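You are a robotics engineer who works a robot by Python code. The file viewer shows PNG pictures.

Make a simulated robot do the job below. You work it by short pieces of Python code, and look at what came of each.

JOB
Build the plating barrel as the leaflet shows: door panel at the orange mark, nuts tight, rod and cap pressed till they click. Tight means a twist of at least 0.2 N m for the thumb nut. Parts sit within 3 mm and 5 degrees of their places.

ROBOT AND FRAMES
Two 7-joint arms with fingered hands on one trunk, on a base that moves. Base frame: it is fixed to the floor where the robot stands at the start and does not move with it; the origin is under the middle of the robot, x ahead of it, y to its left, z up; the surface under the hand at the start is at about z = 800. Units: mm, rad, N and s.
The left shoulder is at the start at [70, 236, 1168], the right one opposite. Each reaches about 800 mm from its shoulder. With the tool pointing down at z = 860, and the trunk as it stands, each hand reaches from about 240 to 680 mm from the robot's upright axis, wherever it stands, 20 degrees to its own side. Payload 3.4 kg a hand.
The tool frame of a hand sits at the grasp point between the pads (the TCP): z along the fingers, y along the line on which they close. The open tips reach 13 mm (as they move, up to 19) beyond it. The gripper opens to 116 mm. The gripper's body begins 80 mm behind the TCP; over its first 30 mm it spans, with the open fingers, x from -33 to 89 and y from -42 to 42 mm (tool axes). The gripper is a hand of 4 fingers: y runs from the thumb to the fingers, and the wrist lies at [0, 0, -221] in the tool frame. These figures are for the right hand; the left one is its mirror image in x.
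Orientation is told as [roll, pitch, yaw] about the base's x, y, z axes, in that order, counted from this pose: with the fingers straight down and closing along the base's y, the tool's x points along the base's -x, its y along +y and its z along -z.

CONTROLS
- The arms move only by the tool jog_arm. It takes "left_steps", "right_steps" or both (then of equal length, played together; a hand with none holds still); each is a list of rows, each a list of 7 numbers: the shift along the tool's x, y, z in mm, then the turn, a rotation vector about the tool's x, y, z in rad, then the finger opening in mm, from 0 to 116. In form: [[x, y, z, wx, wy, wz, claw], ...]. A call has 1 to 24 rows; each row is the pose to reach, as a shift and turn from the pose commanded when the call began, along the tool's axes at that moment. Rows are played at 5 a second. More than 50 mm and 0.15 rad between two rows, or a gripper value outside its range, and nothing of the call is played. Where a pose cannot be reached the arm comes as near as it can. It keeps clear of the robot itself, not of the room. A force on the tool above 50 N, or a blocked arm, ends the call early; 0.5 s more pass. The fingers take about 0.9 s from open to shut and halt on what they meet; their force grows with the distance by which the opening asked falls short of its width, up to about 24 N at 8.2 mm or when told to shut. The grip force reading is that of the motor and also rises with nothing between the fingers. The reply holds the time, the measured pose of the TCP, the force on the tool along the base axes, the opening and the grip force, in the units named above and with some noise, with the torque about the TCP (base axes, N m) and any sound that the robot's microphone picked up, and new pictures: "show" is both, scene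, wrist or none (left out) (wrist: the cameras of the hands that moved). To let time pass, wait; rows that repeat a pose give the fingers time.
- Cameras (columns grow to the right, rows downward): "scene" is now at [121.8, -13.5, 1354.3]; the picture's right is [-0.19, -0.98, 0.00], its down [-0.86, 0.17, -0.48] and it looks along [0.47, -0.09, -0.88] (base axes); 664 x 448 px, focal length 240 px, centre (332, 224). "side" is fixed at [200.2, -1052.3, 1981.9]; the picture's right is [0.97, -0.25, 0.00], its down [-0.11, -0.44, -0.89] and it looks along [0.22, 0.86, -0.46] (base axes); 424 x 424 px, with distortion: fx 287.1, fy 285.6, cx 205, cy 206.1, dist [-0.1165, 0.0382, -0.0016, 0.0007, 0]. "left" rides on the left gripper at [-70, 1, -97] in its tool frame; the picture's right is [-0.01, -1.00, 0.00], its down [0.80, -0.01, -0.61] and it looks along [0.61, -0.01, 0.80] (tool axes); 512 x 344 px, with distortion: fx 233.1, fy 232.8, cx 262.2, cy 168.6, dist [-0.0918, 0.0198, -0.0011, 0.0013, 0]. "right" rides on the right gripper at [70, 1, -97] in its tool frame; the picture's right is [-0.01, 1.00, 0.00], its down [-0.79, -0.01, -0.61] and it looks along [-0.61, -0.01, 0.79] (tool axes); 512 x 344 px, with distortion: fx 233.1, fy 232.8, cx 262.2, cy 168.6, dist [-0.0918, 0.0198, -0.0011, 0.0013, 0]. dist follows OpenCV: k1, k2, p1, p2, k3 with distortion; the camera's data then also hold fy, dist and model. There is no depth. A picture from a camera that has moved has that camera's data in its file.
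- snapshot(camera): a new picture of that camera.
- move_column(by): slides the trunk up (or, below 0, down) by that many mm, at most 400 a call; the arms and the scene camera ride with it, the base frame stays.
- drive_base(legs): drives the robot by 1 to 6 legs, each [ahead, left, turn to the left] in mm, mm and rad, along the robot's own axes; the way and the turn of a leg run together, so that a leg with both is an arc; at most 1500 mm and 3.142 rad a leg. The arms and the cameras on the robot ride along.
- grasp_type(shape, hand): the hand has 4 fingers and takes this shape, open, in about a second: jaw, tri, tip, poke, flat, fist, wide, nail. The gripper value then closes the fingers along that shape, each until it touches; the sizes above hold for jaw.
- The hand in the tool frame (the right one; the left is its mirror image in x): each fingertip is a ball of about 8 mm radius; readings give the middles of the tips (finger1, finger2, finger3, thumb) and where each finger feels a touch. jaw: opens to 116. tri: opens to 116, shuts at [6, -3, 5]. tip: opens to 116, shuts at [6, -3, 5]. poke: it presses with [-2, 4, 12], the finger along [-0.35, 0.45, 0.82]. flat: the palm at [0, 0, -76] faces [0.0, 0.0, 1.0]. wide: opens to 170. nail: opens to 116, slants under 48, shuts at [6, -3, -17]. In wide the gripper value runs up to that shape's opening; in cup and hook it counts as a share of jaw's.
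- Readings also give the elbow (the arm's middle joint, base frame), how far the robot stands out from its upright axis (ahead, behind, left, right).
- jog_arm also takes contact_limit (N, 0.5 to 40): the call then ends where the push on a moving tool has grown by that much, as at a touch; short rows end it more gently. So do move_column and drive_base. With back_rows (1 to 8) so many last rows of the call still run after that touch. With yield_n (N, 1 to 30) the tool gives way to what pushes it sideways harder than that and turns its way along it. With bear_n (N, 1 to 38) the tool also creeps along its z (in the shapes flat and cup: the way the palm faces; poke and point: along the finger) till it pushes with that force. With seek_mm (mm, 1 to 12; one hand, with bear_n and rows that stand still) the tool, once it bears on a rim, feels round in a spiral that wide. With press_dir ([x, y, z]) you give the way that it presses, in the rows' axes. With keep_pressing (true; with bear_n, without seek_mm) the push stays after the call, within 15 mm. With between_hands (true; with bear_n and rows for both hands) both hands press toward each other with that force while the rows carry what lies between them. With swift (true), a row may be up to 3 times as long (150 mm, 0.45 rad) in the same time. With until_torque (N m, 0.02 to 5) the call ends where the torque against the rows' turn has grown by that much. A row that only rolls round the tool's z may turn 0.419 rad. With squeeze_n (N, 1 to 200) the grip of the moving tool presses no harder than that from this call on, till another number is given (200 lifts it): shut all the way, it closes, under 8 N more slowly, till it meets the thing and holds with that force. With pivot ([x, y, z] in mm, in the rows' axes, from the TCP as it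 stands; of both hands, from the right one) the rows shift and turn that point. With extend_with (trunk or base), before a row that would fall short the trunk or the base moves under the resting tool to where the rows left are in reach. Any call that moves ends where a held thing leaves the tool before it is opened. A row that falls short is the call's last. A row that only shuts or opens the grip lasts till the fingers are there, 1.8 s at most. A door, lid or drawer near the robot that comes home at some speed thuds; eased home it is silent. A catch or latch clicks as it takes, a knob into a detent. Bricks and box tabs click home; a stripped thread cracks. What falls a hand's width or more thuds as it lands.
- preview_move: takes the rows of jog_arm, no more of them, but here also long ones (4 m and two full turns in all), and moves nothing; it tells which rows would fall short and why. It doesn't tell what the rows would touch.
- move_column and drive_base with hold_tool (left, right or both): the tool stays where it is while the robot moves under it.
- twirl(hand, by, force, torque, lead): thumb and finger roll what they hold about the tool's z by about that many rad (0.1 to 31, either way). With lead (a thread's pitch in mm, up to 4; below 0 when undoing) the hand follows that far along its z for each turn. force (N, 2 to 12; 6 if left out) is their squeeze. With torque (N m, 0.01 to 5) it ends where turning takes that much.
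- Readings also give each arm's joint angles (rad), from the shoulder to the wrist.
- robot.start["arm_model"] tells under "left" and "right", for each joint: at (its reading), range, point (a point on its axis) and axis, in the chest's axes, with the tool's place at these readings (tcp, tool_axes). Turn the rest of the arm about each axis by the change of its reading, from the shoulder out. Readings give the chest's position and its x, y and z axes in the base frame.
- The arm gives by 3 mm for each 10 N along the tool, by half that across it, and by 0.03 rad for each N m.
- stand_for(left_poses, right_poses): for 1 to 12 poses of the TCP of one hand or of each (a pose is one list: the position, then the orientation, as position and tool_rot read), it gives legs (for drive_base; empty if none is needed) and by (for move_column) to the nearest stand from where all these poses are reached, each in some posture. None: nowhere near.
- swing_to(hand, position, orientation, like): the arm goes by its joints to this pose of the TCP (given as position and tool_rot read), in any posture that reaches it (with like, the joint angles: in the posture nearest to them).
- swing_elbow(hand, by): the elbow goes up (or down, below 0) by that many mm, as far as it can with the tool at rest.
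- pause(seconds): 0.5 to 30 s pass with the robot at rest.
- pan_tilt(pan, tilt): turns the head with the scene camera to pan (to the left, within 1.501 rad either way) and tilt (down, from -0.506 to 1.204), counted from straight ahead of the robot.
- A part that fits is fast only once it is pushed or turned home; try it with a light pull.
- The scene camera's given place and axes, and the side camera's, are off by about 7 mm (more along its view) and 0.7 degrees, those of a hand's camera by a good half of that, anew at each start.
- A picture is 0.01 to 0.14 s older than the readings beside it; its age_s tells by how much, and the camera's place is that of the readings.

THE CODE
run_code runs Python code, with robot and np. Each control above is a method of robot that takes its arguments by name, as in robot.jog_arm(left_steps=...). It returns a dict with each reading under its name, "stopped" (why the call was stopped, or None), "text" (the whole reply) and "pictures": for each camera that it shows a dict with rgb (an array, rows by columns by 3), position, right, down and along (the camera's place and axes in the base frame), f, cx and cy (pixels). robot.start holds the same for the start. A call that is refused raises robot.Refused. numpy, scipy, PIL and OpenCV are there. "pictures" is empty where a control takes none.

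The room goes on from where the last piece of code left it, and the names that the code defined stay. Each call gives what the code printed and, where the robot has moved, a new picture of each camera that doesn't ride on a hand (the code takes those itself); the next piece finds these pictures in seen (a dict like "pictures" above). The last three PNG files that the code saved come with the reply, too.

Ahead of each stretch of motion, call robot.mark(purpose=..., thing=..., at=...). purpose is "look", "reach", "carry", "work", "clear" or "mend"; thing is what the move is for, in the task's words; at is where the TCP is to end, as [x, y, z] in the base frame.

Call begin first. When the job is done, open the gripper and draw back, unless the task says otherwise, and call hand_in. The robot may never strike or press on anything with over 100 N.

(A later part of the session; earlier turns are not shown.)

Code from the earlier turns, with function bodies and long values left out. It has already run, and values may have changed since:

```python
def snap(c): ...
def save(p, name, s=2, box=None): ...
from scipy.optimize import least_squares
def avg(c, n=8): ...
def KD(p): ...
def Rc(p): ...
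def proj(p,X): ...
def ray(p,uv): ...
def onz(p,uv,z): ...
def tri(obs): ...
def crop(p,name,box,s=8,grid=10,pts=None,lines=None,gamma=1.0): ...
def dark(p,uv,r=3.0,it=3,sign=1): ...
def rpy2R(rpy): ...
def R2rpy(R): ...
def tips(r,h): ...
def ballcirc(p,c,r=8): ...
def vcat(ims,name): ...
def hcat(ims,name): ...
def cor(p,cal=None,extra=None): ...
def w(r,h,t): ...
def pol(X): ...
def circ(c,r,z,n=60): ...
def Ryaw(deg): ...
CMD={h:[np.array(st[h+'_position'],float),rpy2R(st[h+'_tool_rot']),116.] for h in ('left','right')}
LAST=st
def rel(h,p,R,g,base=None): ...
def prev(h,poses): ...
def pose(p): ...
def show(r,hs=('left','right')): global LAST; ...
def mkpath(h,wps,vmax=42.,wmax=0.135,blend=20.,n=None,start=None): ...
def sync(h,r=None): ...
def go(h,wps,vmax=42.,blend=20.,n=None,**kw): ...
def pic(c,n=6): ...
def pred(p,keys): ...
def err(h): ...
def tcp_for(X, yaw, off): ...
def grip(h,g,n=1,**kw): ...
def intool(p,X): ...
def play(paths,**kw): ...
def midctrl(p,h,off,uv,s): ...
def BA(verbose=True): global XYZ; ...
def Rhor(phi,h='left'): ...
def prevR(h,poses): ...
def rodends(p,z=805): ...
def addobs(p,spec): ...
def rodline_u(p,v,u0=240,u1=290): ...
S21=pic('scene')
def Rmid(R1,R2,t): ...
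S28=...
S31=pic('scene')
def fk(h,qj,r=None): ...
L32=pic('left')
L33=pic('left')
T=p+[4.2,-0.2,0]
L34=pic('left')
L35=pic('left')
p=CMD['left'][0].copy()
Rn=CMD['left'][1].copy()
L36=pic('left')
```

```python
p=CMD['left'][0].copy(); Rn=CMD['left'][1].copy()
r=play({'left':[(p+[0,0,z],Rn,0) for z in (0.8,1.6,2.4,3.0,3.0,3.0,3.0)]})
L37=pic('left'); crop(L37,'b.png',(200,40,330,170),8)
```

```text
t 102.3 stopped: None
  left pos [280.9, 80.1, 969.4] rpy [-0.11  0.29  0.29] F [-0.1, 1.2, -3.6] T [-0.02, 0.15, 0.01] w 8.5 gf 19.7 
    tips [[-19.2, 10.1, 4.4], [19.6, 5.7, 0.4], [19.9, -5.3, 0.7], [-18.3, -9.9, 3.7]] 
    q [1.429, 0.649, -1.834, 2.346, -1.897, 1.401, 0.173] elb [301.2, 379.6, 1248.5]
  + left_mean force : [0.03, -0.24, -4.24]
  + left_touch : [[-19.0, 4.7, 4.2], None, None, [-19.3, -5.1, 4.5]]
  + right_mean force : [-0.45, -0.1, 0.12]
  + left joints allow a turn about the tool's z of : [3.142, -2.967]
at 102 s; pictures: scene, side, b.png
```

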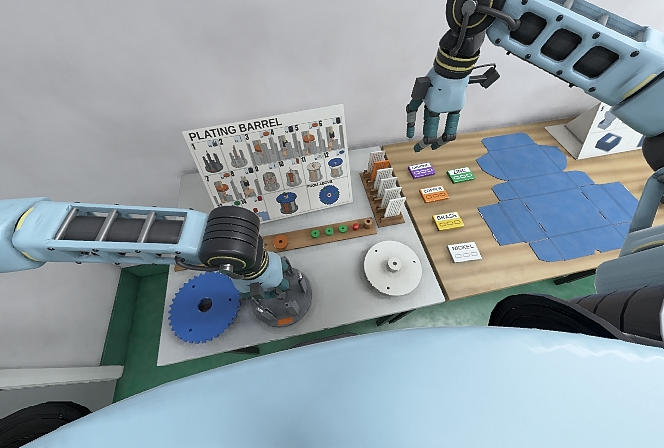

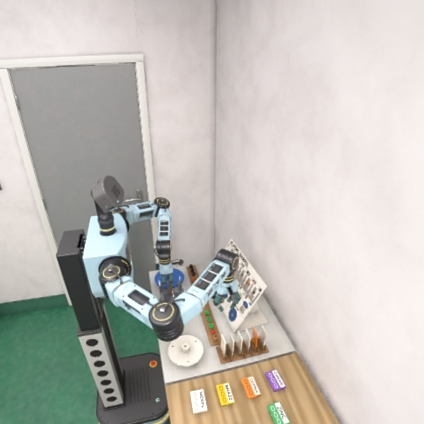

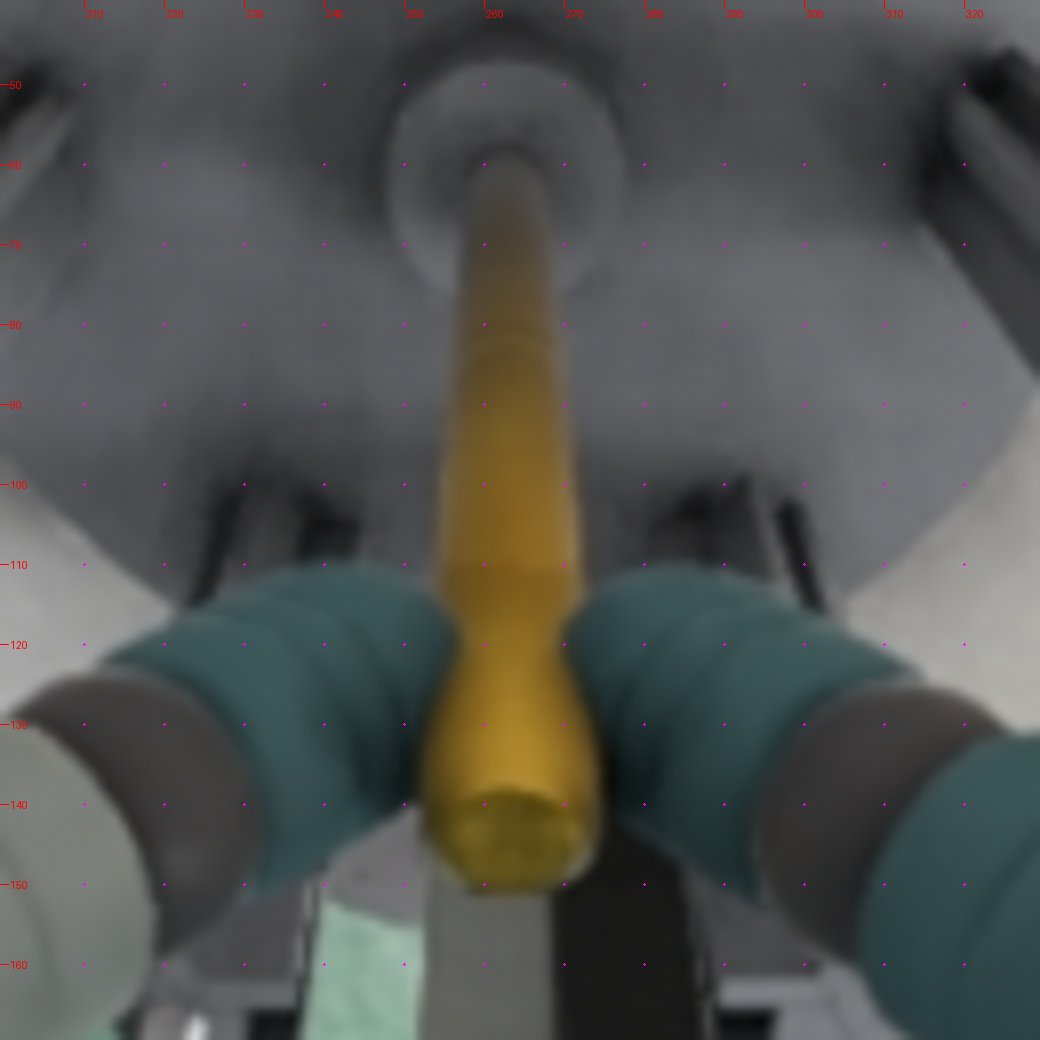

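```python
ROD=np.array([299.5,80.2,981.])
robot.mark(purpose='clear',thing='rod',at=[285,80,1005])
p=CMD['left'][0].copy(); Rn=CMD['left'][1].copy()
r=play({'left':[(p+[0,0,-2],Rn,0),(p+[0,0,-2.5],Rn,10),(p+[0,0,-2],Rn,20),(p+[0,0,10],Rn,26)]})
robot.mark(purpose='reach',thing='first disc',at=[457,66.4,820])
e=err('left')*0
r=go('left',[((284,80,1012),0,30),((410,70,1005),0,42),((457,66.4,915),0,42),((457,66.4,850),0,42)],vmax=40,blend=22)
L38=pic('left'); S38=pic('scene'); q=cor(L38)
crop(L38,'a.png',(190,40,340,190),7,lines=[proj(q,circ(XYZ['d3'],23,816)),proj(q,circ(XYZ['d3'],5.5,816)),proj(q,circ(XYZ['d3'],23,806))])
save(L38,'b.png',2.5)
```

```text
t 104.1 stopped: None
  left pos [279.5, 79.9, 980.8] rpy [-0.23  0.11  0.34] F [-0.5, -0.3, 0.8] T [0.02, 0.03, 0.02] w 24.2 gf 0.0 
    tips [[-19.6, 20.3, 4.1], [18.9, 20.1, 5.1], [19.6, -19.8, 4.3], [-19.0, -21.1, 5.5]] 
    q [1.449, 0.656, -1.81, 2.367, -1.868, 1.422, 0.178] elb [304.4, 382.4, 1256.2]
  + left joints allow a turn about the tool's z of : [3.142, -2.967]
t 106.8 stopped: None
  left pos [456.0, 65.7, 847.5] rpy [-0.11  0.11  0.34] F [0.9, -0.2, 0.0] T [-0.01, -0.04, 0.05] w 41.8 gf 0.0 
    tips [[-18.8, 29.3, 4.4], [19.4, 29.1, 5.3], [19.1, -29.1, 4.6], [-18.8, -29.0, 5.1]] 
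    q [1.243, 0.368, -1.834, 1.431, -1.845, 1.159, -0.405] elb [318.4, 309.2, 1198.8]
  + left joints allow a turn about the tool's z of : [2.618, -3.491]
  cmd [457.   66.4 850. ] [0. 0. 0.] err [-1.  -0.7 -2.5] [-0.11  0.11  0.34]
at 107 s; pictures: scene, side, a.png, b.png
```

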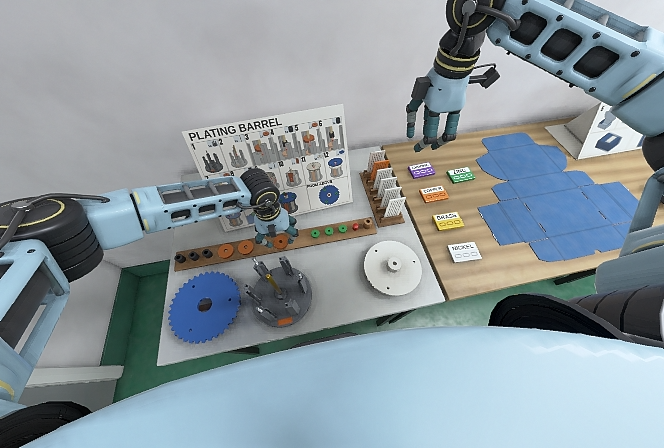

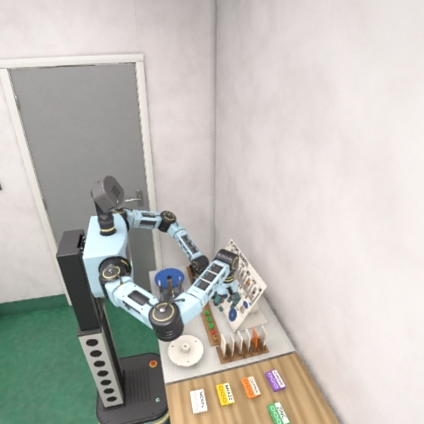

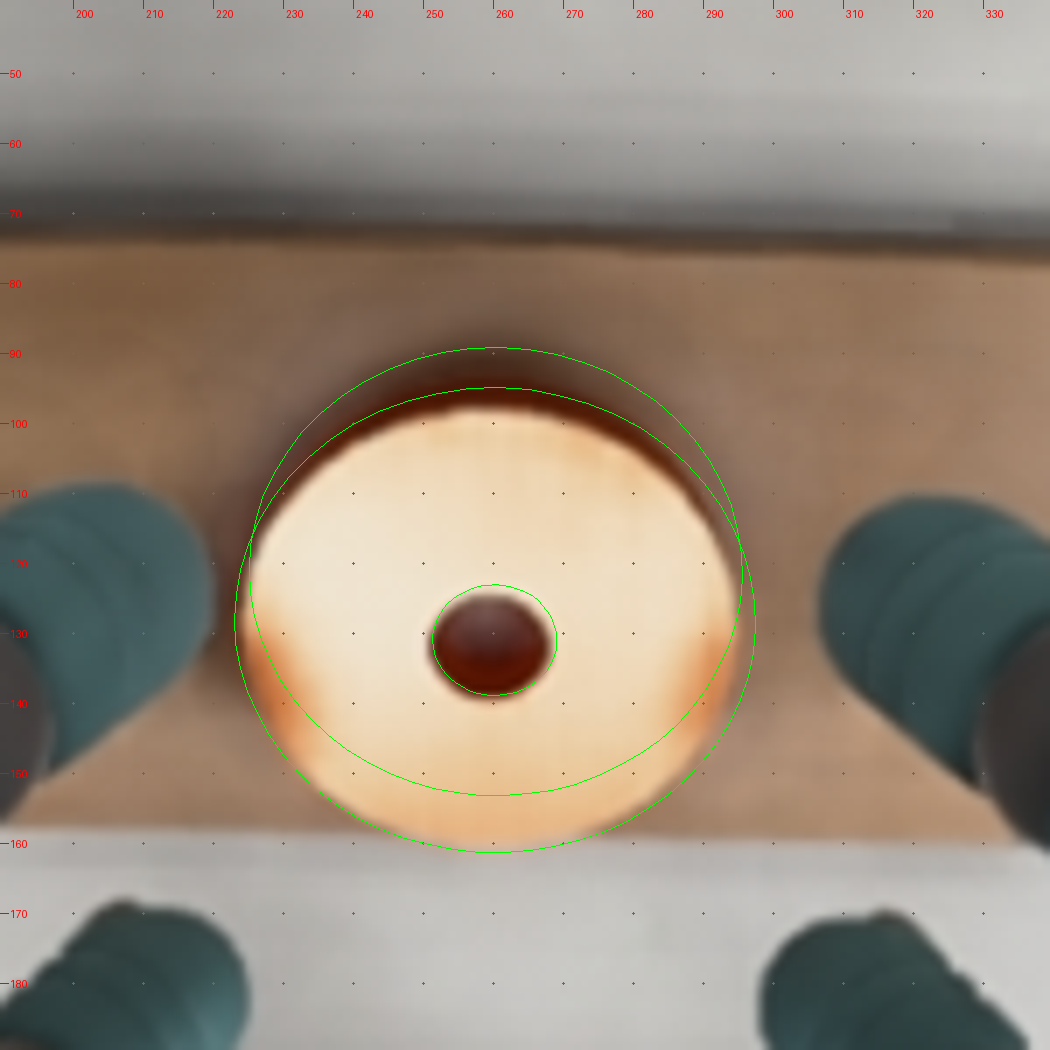

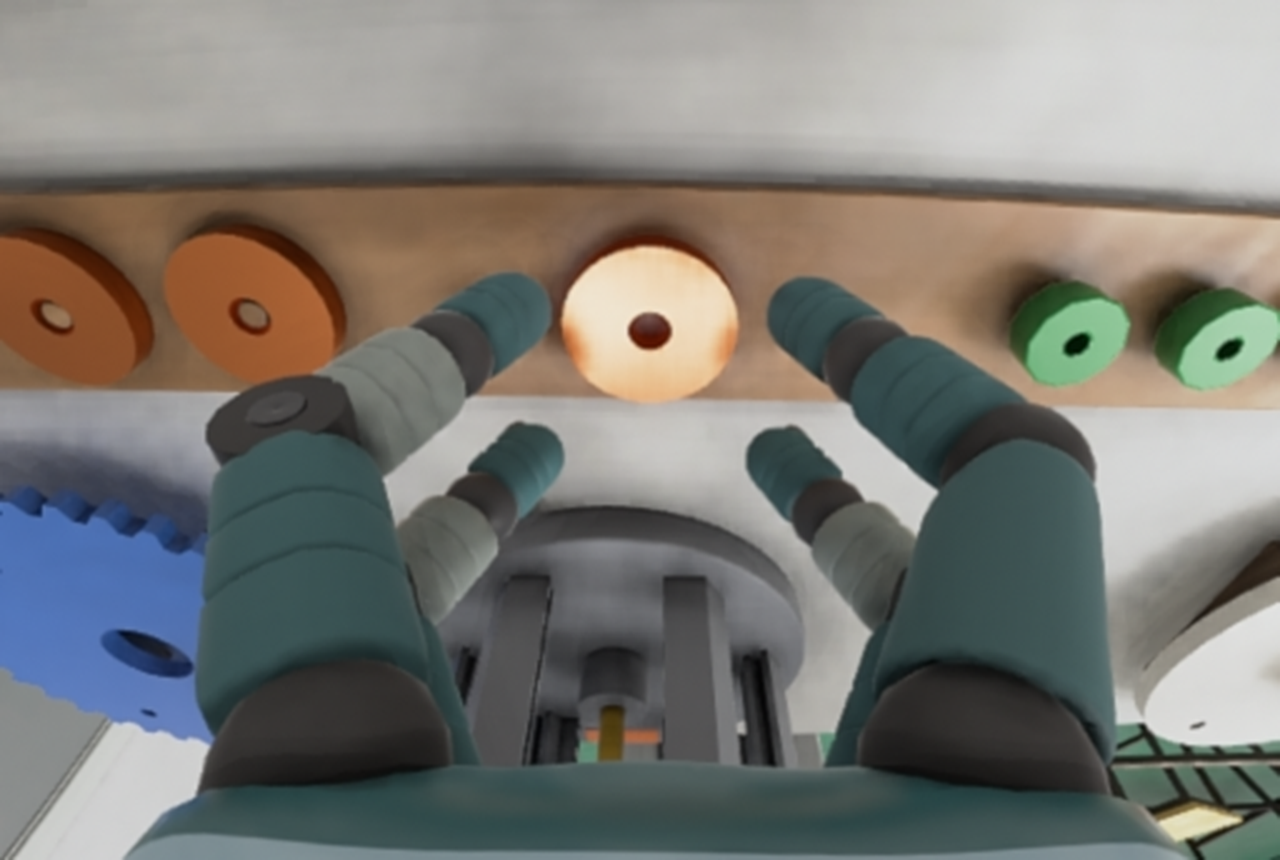

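```python
c=onz(q,(259.4,131.9),813.8)[0]; print(c,intool(L38,c),np.linalg.norm(onz(q,(224,129),813.8)-onz(q,(294.7,129),813.8)),np.linalg.norm(onz(q,(250.6,132),813.8)-onz(q,(268.2,132),813.8)))
d=c-np.array(LAST['left_position']); d[2]=822-LAST['left_position'][2]
p=CMD['left'][0].copy()
r=go('left',[(p+d*[1,1,.5],None,40),(p+d,None,38)],vmax=14,blend=5)
r=grip('left',38,n=6,bear_n=2); sync('left')
L39=pic('left'); crop(L39,'a.png',(190,70,340,220),7)
```

```text
[455.23  66.89 813.8 ] [ 0.69  1.26 33.7 ] 44.3637847273733 11.117470148677183
t 108.2 stopped: None
  left pos [455.8, 66.2, 822.9] rpy [-0.11  0.    0.34] F [-0.5, 0.5, 2.9] T [0.06, -0.07, 0.03] w 37.7 gf 0.1 
    tips [[-18.6, 27.1, 5.0], [19.0, 27.8, 4.8], [18.6, -28.5, 4.8], [-18.5, -26.3, 5.1]] 
    q [1.194, 0.339, -1.852, 1.361, -1.868, 1.114, -0.422] elb [317.6, 300.0, 1184.9]
  + left_touch : [[-18.2, 30.1, 13.4], None, None, [-19.3, -29.6, 15.0]]
  + left joints allow a turn about the tool's z of : [2.443, -3.84]
  cmd [456.23  67.59 824.5 ] [0. 0. 0.] err [-0.43 -1.39 -1.6 ] [-0.11 -0.    0.34]
t 109.6 stopped: None
  left pos [456.0, 65.7, 822.4] rpy [0.06 0.   0.29] F [-0.1, -0.5, 3.6] T [0.07, -0.04, 0.0] w 39.3 gf 0.1 
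    tips [[-18.6, 27.1, 5.0], [19.0, 27.3, 5.0], [19.5, -26.4, 4.9], [-19.4, -27.0, 4.0]] 
    q [1.194, 0.335, -1.852, 1.358, -1.866, 1.114, -0.424] elb [317.5, 297.7, 1183.0]
  + left_mean force : [0.03, 0.41, 2.1]
  + left_touch : [[-19.3, 29.6, 14.2], [19.0, 29.8, 13.4], None, None]
  + right_mean force : [-0.21, 0.08, -0.1]
  + left joints allow a turn about the tool's z of : [2.443, -3.84]
at 110 s; pictures: scene, side, a.png
```

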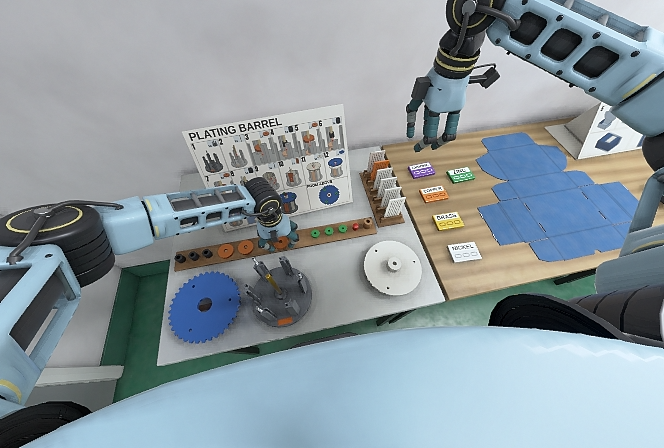

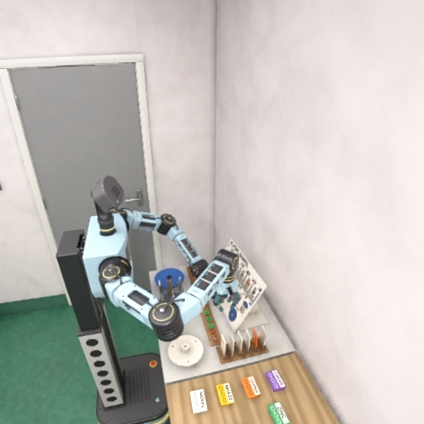

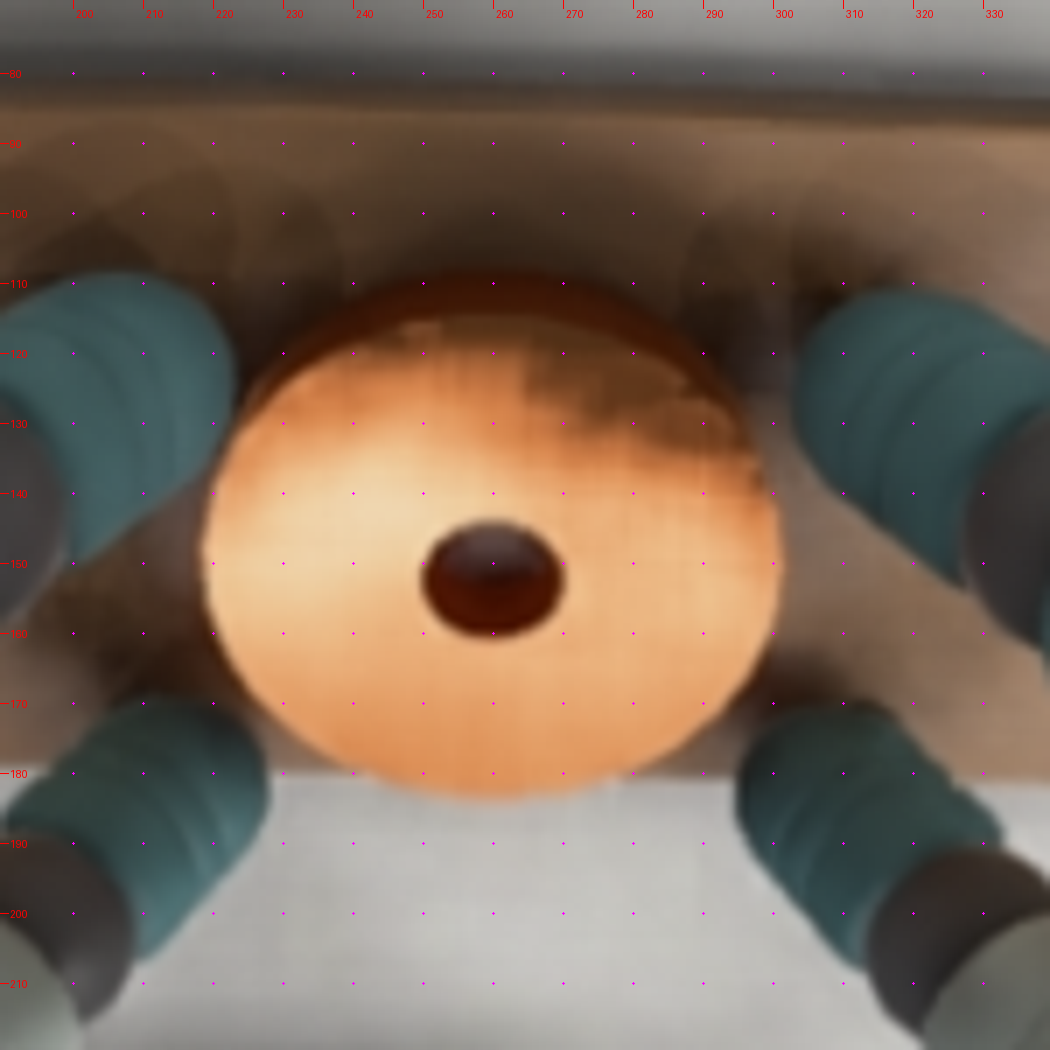

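```python
p=CMD['left'][0].copy(); Rn=CMD['left'][1].copy()
r=play({'left':[(p,Rn,g) for g in (33,26,0,0,0)]},squeeze_n=10)
L40=pic('left'); crop(L40,'a.png',(190,70,340,220),7)
```

```text
t 110.9 stopped: None
  left pos [454.9, 66.4, 821.2] rpy [-0.17  0.06  0.34] F [-0.2, 0.5, 2.1] T [0.0, 0.01, 0.02] w 29.9 gf 10.1 
    tips [[-18.8, 20.4, 3.6], [19.4, 17.1, 3.2], [19.3, -17.7, 2.8], [-19.6, -19.8, 3.6]] 
    q [1.192, 0.337, -1.852, 1.356, -1.866, 1.112, -0.426] elb [313.1, 299.4, 1184.1]
  + left_mean force : [0.63, 0.0, 2.9]
  + left_touch : [[-15.6, 16.1, 4.8], [14.9, 13.4, 5.5], [15.5, -14.4, 4.5], [-15.8, -16.3, 4.6]]
  + right_mean force : [0.02, 0.04, -0.11]
  + left joints allow a turn about the tool's z of : [2.443, -3.84]
at 111 s; pictures: scene, side, a.png
```

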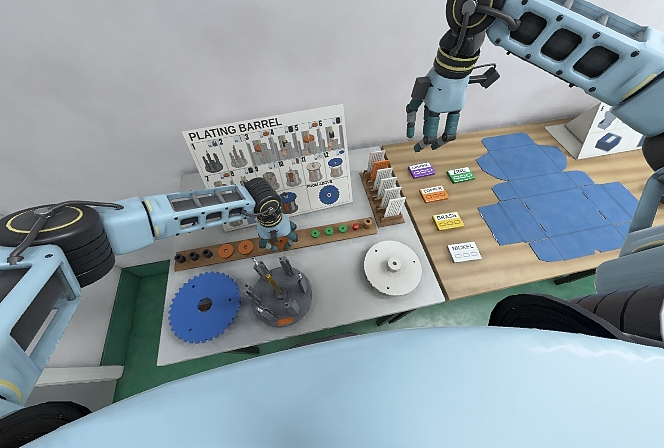

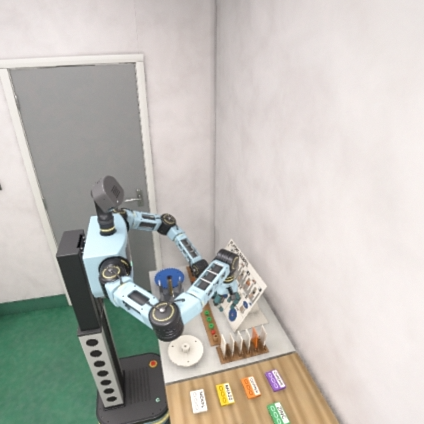

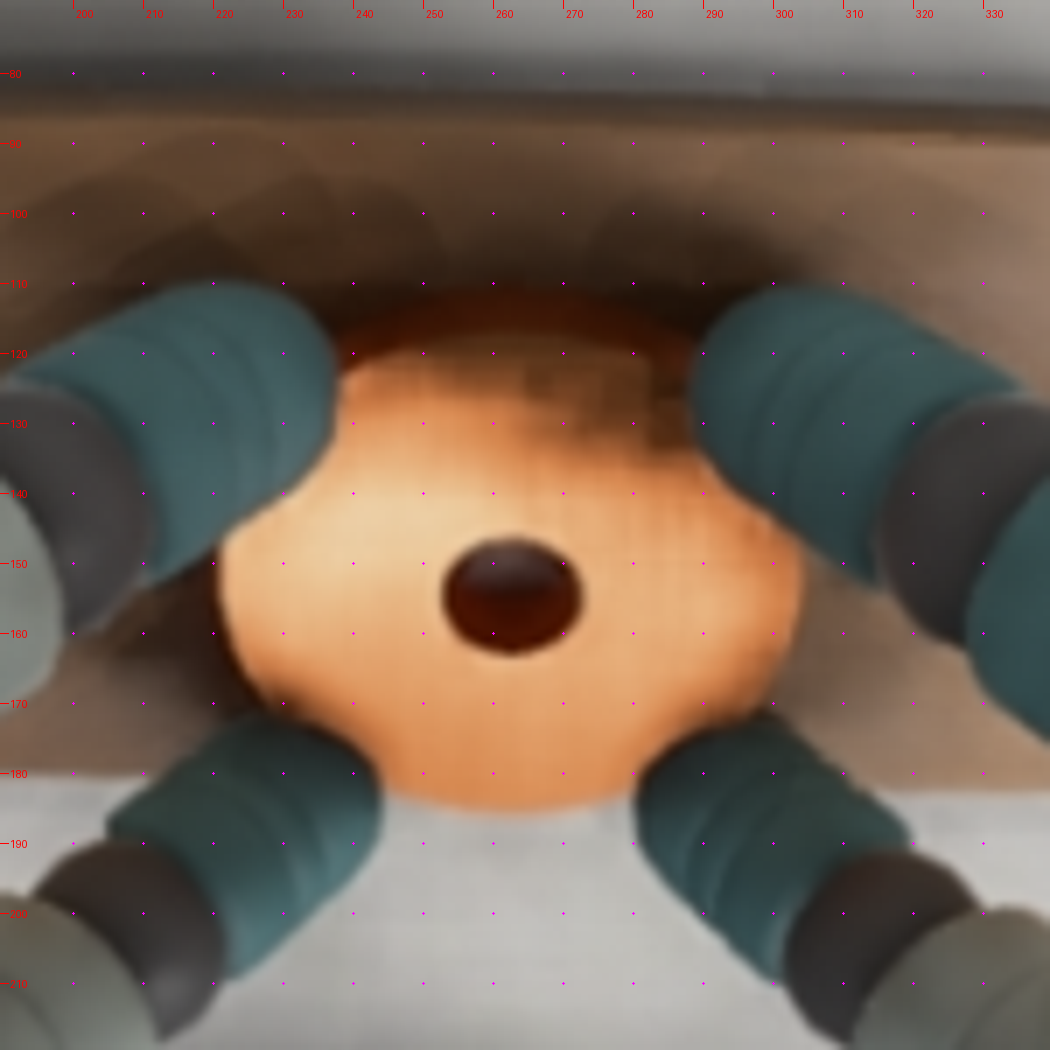

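```python
robot.mark(purpose='carry',thing='first disc',at=[299.5,80.2,910])
p=CMD['left'][0].copy(); Rn=CMD['left'][1].copy()
r=play({'left':[(p+[0,0,z],Rn,0) for z in (1.5,5,10,15,18,18,18)]})
L41=pic('left'); a=crop(L40,'a.png',(200,90,330,210),5);b=crop(L41,'a.png',(200,90,330,210),5); hcat([a,b],'a.png')
```

```text
t 112.5 stopped: None
  left pos [454.9, 65.5, 838.1] rpy [-0.11  0.06  0.23] F [-0.5, -0.2, -0.3] T [0.01, 0.0, 0.02] w 22.7 gf 10.1 
    tips [[-18.8, 15.3, 3.4], [19.6, 11.7, 2.5], [18.7, -15.6, 2.4], [-19.5, -15.4, 2.1]] 
    q [1.223, 0.361, -1.84, 1.414, -1.857, 1.143, -0.407] elb [318.1, 304.7, 1191.8]
  + left_mean force : [0.02, -0.01, -0.87]
  + left_touch : [[-14.3, 16.1, 12.3], [14.1, 14.3, 12.6], [14.1, -15.9, 12.1], [-14.8, -16.8, 12.1]]
  + right_mean force : [0.16, -0.01, -0.02]
  + left joints allow a turn about the tool's z of : [2.618, -3.491]
at 113 s; pictures: scene, side, a.png
```

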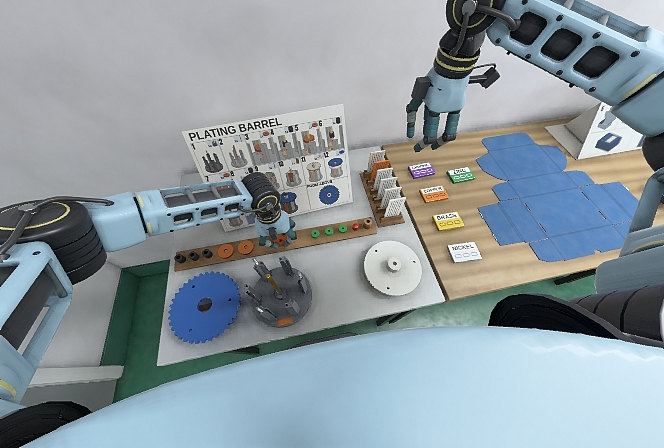

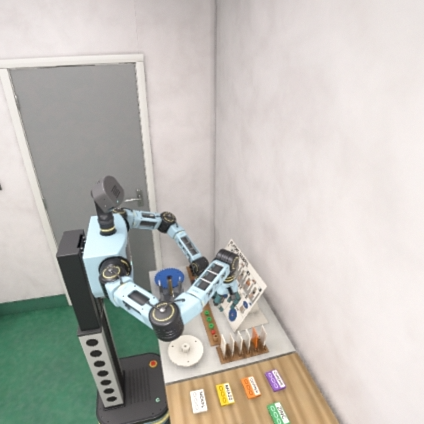

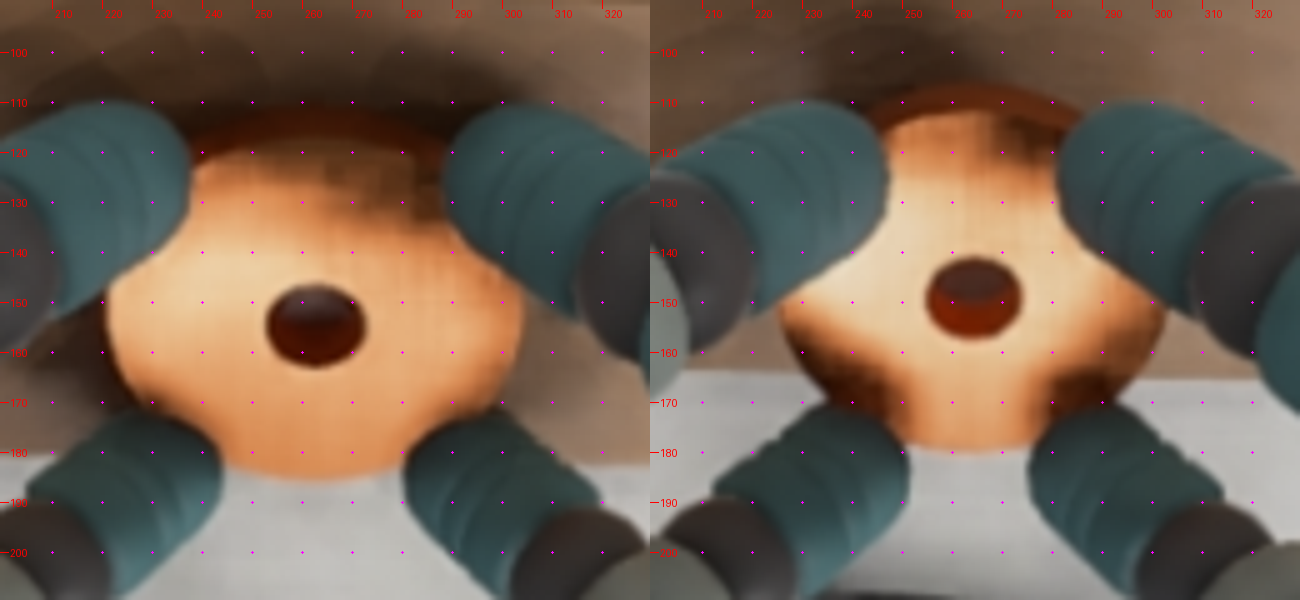

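```python
r=robot.pause(seconds=2); show(r,['left'])
L42=pic('left'); a=crop(L41,'a.png',(200,90,330,210),5);b=crop(L42,'a.png',(200,90,330,210),5); hcat([a,b],'a.png')
for p in (L40,L41,L42): print(dark(p,(263,152),12.5,6))
S42=pic('scene'); crop(S42,'b.png',(245,205,315,265),14)
```

```text
t 114.5 stopped: None
  left pos [455.1, 65.9, 838.1] rpy [-0.11  0.06  0.34] F [-0.5, 0.0, -1.3] T [0.01, 0.01, 0.0] w 22.7 gf 9.9 
    tips [[-18.8, 15.3, 3.4], [19.6, 11.7, 2.5], [18.7, -15.6, 2.4], [-19.5, -15.4, 2.1]] 
    q [1.223, 0.361, -1.84, 1.414, -1.857, 1.143, -0.408] elb [318.1, 304.7, 1191.8]
  + left_mean force : [0.06, -0.13, -0.99]
  + left_touch : [[-14.4, 15.6, 11.7], [13.6, 14.6, 12.0], [14.6, -16.6, 11.5], [-14.4, -17.4, 11.6]]
  + right_mean force : [0.14, -0.18, 0.04]
(np.float64(262.73), np.float64(155.13))
(np.float64(264.34), np.float64(149.11))
(np.float64(264.29), np.float64(149.12))
at 115 s; pictures: scene, side, a.png, b.png
```

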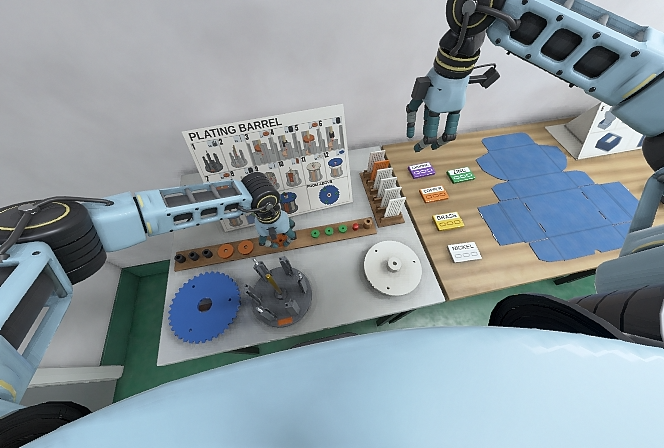

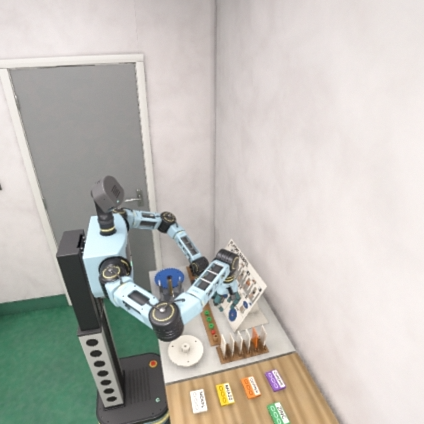

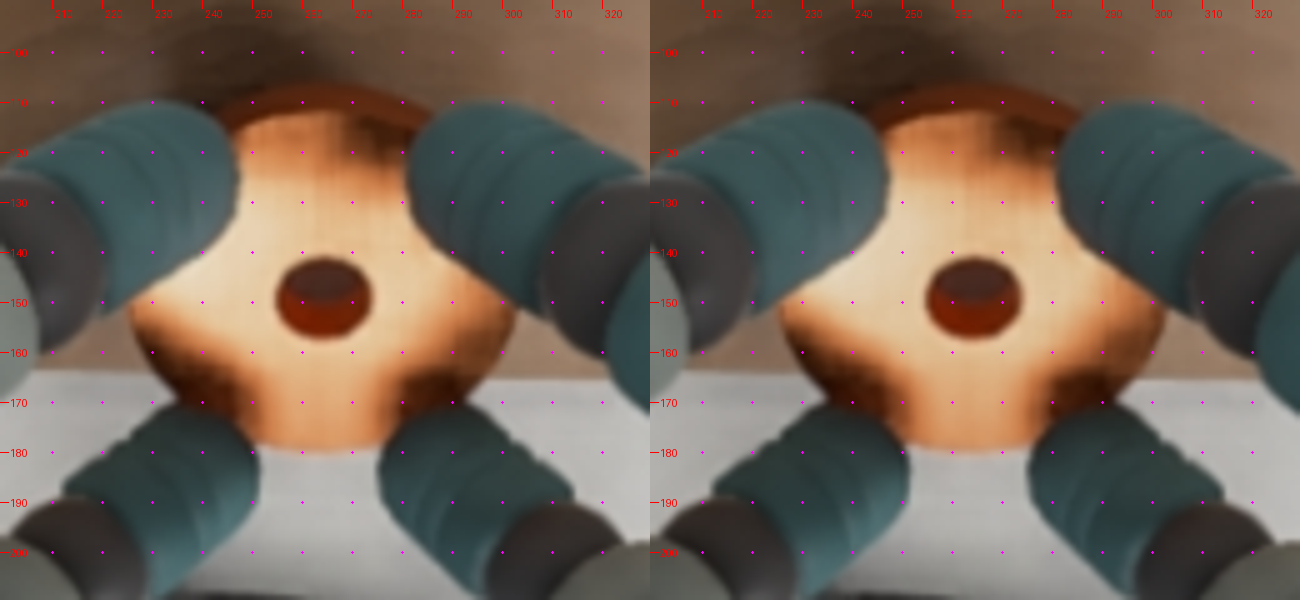

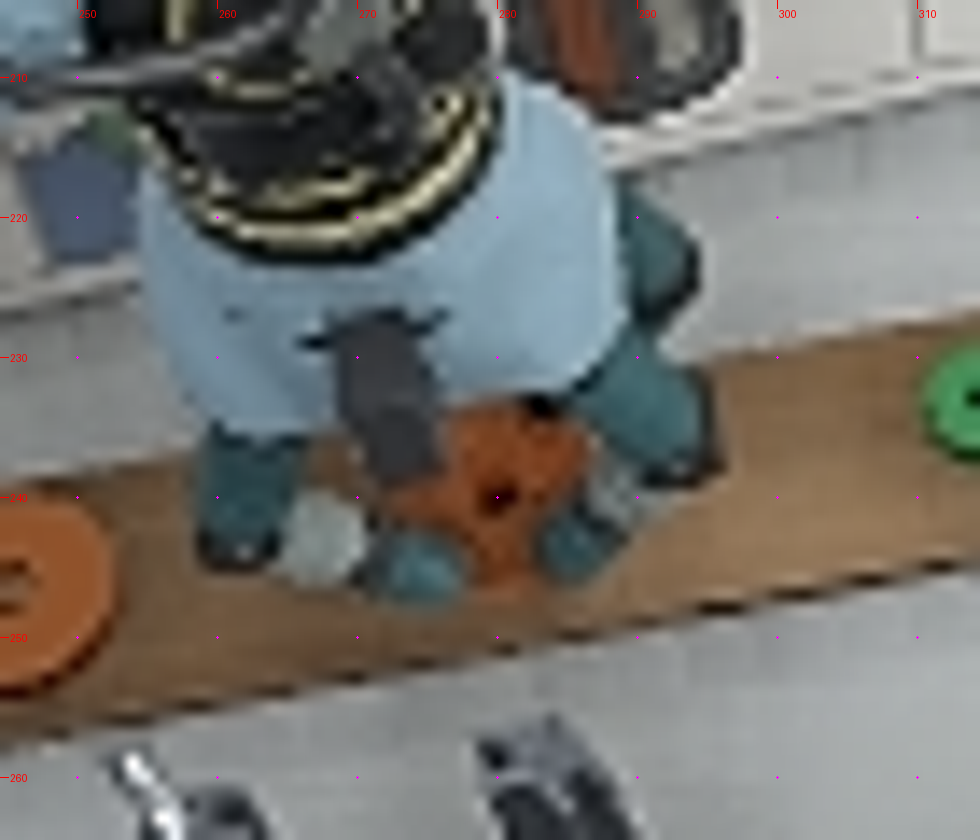

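```python
def ontool(p,uv,zt):
    r=p['st']; h=p['cam']; R=rpy2R(r[h+'_tool_rot']); q=cor(p); o=(q['position']-np.array(r[h+'_position']))@R; d=ray(q,uv)[0]@R
    return o+d*(zt-o[2])/d[2]
print(ontool(L40,(262.73,155.1),4.9)); off=ontool(L42,(264.3,149.1),11.2); print(off)
e=err('left')
T=tcp_for((ROD[0],ROD[1],991),0,(off[0],off[1],19.2)); print(T)
p=CMD['left'][0].copy()
r=go('left',[((452,67,1012),0,0),((330,78,1020),0,0),(T+[0,0,3],0,0),(T,0,0)],vmax=28,blend=30)
L43=pic('left'); q=cor(L43); crop(L43,'a.png',(200,70,330,210),7,lines=[proj(q,circ(ROD,5,981))])
```

```text
[-0.19  0.74  4.9 ]
[-0.71 -0.58 11.2 ]
[ 298.79   80.78 1010.2 ]
t 117.7 stopped: None
  left pos [297.6, 82.2, 1010.5] rpy [-0.17  0.23 -0.17] F [0.4, 0.1, -0.4] T [0.01, 0.05, -0.01] w 22.8 gf 9.8 
    tips [[-18.8, 15.3, 3.4], [19.6, 11.7, 2.5], [18.7, -15.6, 2.4], [-18.5, -16.6, 2.6]] 
    q [1.487, 0.684, -1.728, 2.342, -1.763, 1.463, 0.099] elb [300.9, 388.7, 1265.9]
  + left_touch : [[-14.1, 16.2, 12.2], [13.6, 14.3, 12.6], [14.1, -16.3, 12.1], [-14.7, -17.0, 12.2]]
  + left joints allow a turn about the tool's z of : [3.142, -2.967]
  cmd [ 298.79   80.78 1010.2 ] [0. 0. 0.] err [-1.19  1.42  0.3 ] [-0.17  0.23 -0.17]
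at 118 s; pictures: scene, side, a.png
```

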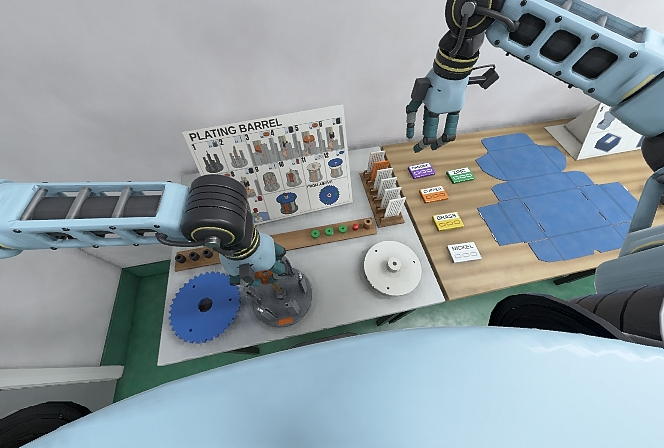

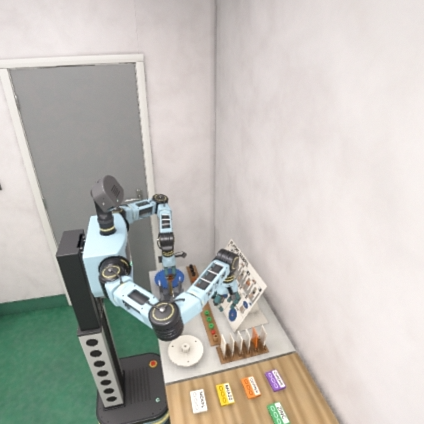

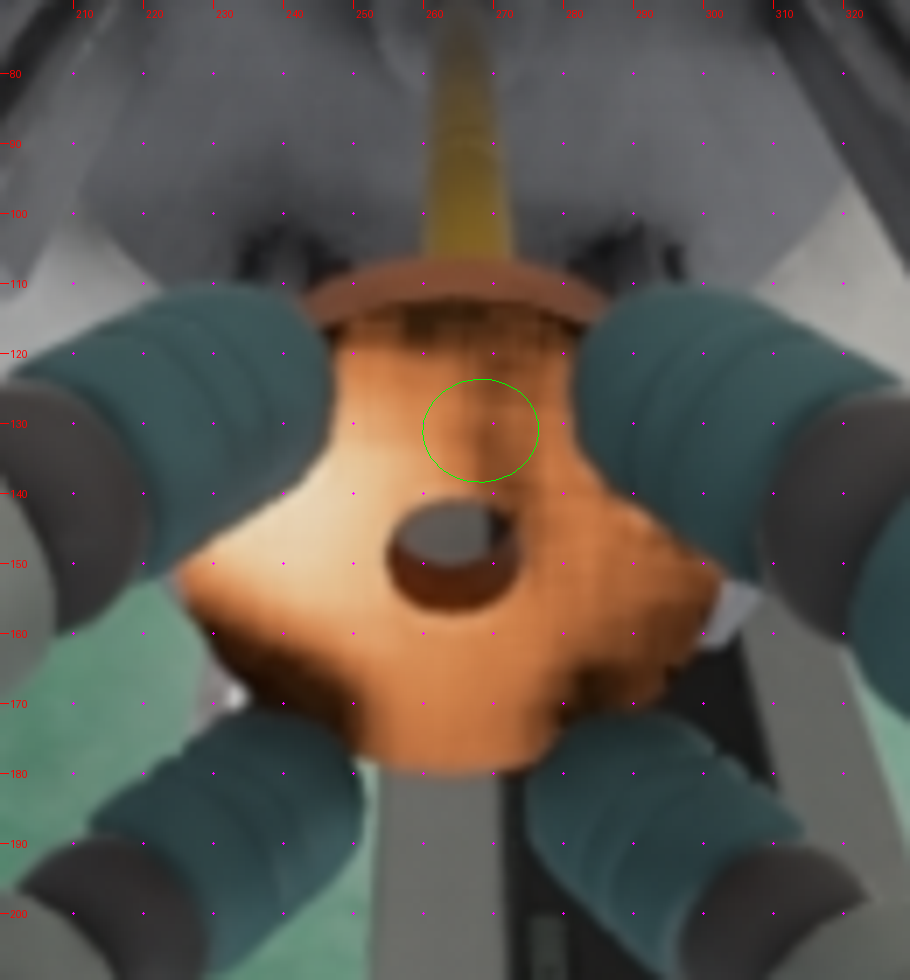

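```python
from scipy.ndimage import map_coordinates, gaussian_filter
def fitcirc(p,c0,r0,z,angs=None,span=2.5,sign=0,chan=None,fixr=False,it=3,smooth=0.6,ret=False):
    """fit a horizontal circle at height z to image edges. sign +1: brighter inside"""
    q=cor(p); a=p['rgb'].astype(float); g=a.mean(2) if chan is None else a@np.array(chan,float)
    g=gaussian_filter(g,smooth)
    angs=np.radians(np.arange(0,360,6) if angs is None else np.array(angs,float))
    c=np.array(c0[:2],float); r=r0; D=np.c_[np.cos(angs),np.sin(angs)]
    for k in range(it):
        s=np.linspace(-span,span,41) if k==0 else np.linspace(-span*.6,span*.6,41); E=[];W=[]
        for d in D:
            X=np.c_[c+np.outer(r+s,d),np.full(len(s),z)]; uv=proj(q,X)
            if uv[:,0].min()<1 or uv[:,1].min()<1 or uv[:,0].max()>g.shape[1]-2 or uv[:,1].max()>g.shape[0]-2: continue
            v=map_coordinates(g,[uv[:,1],uv[:,0]],order=3); dv=-np.gradient(v,s)
            m=np.abs(dv) if sign==0 else dv*sign
            i=np.argmax(m)
            if 0<i<len(s)-1: E.append(X[i,:2]); W.append(m[i])
        E=np.array(E); W=np.sqrt(np.clip(W,0,None)/np.median(W)).clip(0,1.3)
        f=lambda x:(np.linalg.norm(E-x[:2],axis=1)-(r0 if fixr else x[2]))*W
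        sol=least_squares(f,[*c,r],loss='soft_l1',f_scale=0.2); c=sol.x[:2]; r=r0 if fixr else sol.x[2]
    out=(np.array([*c,z]),r,float(np.median(np.abs(sol.fun))),len(E))
    return out+(E,) if ret else out
AH=list(range(-130,131,6))
for nm,p in (('L32',L32),('L33',L33),('L36',L36),('L37',L37),('L43',L43)):
    c,rr,res,n=fitcirc(p,(300,81),15,836.3,angs=AH,sign=1); print(nm,c,round(rr,2),round(res,2),n,'tcp',p['st']['left_position'],'tool',intool(p,c))
c,rr,_,_=fitcirc(L43,(300,81),15,836.3,angs=AH,sign=1)
crop(L43,'a.png',(235,40,300,110),12,gamma=.6,lines=[proj(q,circ(c,rr,836.3))])
print(dark(L43,(264.3,149),12.5,6))
```

```text
L32 [299.36  81.27 836.3 ] 13.91 0.1 44 tcp [283.0, 83.2, 1004.8] tool [-16.52  -1.33 168.49]
L33 [299.1   81.73 836.3 ] 13.76 0.15 42 tcp [275.8, 80.8, 969.2] tool [-23.43   1.08 132.87]
L36 [297.23  81.72 836.3 ] 13.8 0.14 44 tcp [279.9, 80.4, 967.0] tool [-17.72   1.77 130.64]
L37 [298.19  79.85 836.3 ] 13.85 0.09 44 tcp [280.9, 80.1, 969.4] tool [-17.95  -0.07 133.01]
L43 [296.59  80.51 836.3 ] 14.01 0.18 44 tcp [297.6, 82.2, 1010.5] tool [  0.31  -1.17 174.21]
(np.float64(266.19), np.float64(148.69))
at 118 s; pictures: a.png
```

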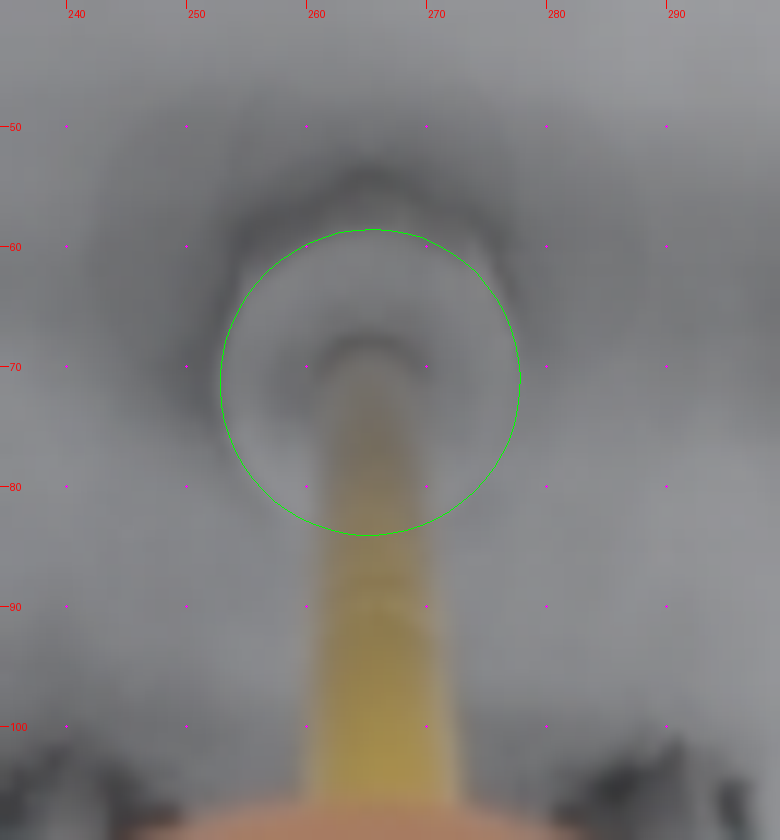

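```python
S43=pic('scene',10)
def blob(p,box,fn):
    a=p['rgb'].astype(float)[box[1]:box[3],box[0]:box[2]]; wv=fn(a); ys,xs=np.mgrid[box[1]:box[3],box[0]:box[2]]
    return np.array([(wv*xs).sum()/wv.sum(),(wv*ys).sum()/wv.sum()])
org=lambda a:np.clip((a[...,0]-a[...,2]-20)/60,0,1)
for nm,p in (('S21',S21),('S28',S28),('S31',S31),('S38',S38),('S42',S42),('S43',S43)):
    q=cor(p); m=blob(p,(272,312,298,330),org); n1=dark(p,pred(p,['n1'])['n1'],2.3,5); wc=dark(p,pred(p,['wc'])['wc'],3.3,5); g2=dark(p,pred(p,['g2'])['g2'],2.8,5)
    print(nm,onz(q,m,816)[0],onz(q,n1,823.3)[0],onz(q,wc,852)[0],onz(q,g2,828.5)[0])
```

```text
S21 [231.44  78.63 816.  ] [460.45 -40.65 823.3 ] [ 310.9  -234.89  852.  ] [311.31 210.22 828.5 ]
S28 [231.31  78.78 816.  ] [460.53 -40.24 823.3 ] [ 311.45 -240.34  852.  ] [311.09 210.14 828.5 ]
S31 [231.52  78.79 816.  ] [460.23 -40.06 823.3 ] [ 303.96 -234.57  852.  ] [311.2  210.53 828.5 ]
S38 [231.22  77.63 816.  ] [460.96 -40.27 823.3 ] [ 310.8  -235.05  852.  ] [310.92 210.29 828.5 ]
S42 [231.27  77.71 816.  ] [460.75 -40.25 823.3 ] [ 310.89 -235.01  852.  ] [311.02 210.35 828.5 ]
S43 [231.31  77.59 816.  ] [460.82 -40.32 823.3 ] [ 310.73 -234.94  852.  ] [310.99 210.13 828.5 ]
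at 118 s; pictures: none, as the robot has not moved
```

```python
p=CMD['left'][0].copy(); Rn=CMD['left'][1].copy()
r=play({'left':[(p+[0.4,-1.0,-z],Rn,0) for z in (3,7,10,13,16,20,24)]},contact_limit=2)
L44=pic('left'); q=cor(L44); crop(L44,'a.png',(200,70,330,210),7)
```

```text
t 119.3 stopped: stopped in row 6 (left hand): the force on the tool changed by as much as was asked; the commanded pose now lies on the row's line, as far along as the tool got
  left pos [298.2, 81.7, 998.2] rpy [-0.06  0.34 -0.23] F [-0.3, -1.3, -1.1] T [-0.02, -0.03, -0.01] w 22.6 gf 10.4 
    tips [[-18.8, 15.3, 3.4], [19.6, 12.7, 1.6], [18.7, -15.6, 2.4], [-18.5, -16.6, 2.6]] 
    q [1.464, 0.675, -1.749, 2.327, -1.796, 1.447, 0.096] elb [299.8, 388.4, 1262.7]
  + left_touch : [[-14.0, 16.1, 12.2], [14.0, 14.1, 10.4], [14.2, -16.6, 12.5], [-15.2, -18.0, 11.9]]
  + left joints allow a turn about the tool's z of : [3.142, -2.967]
  + stopped in row 6 (left hand) : the force on the tool changed by as much as was asked; the commanded pose now lies on the row's line, as far along as the tool got
at 119 s; pictures: scene, side, a.png
```

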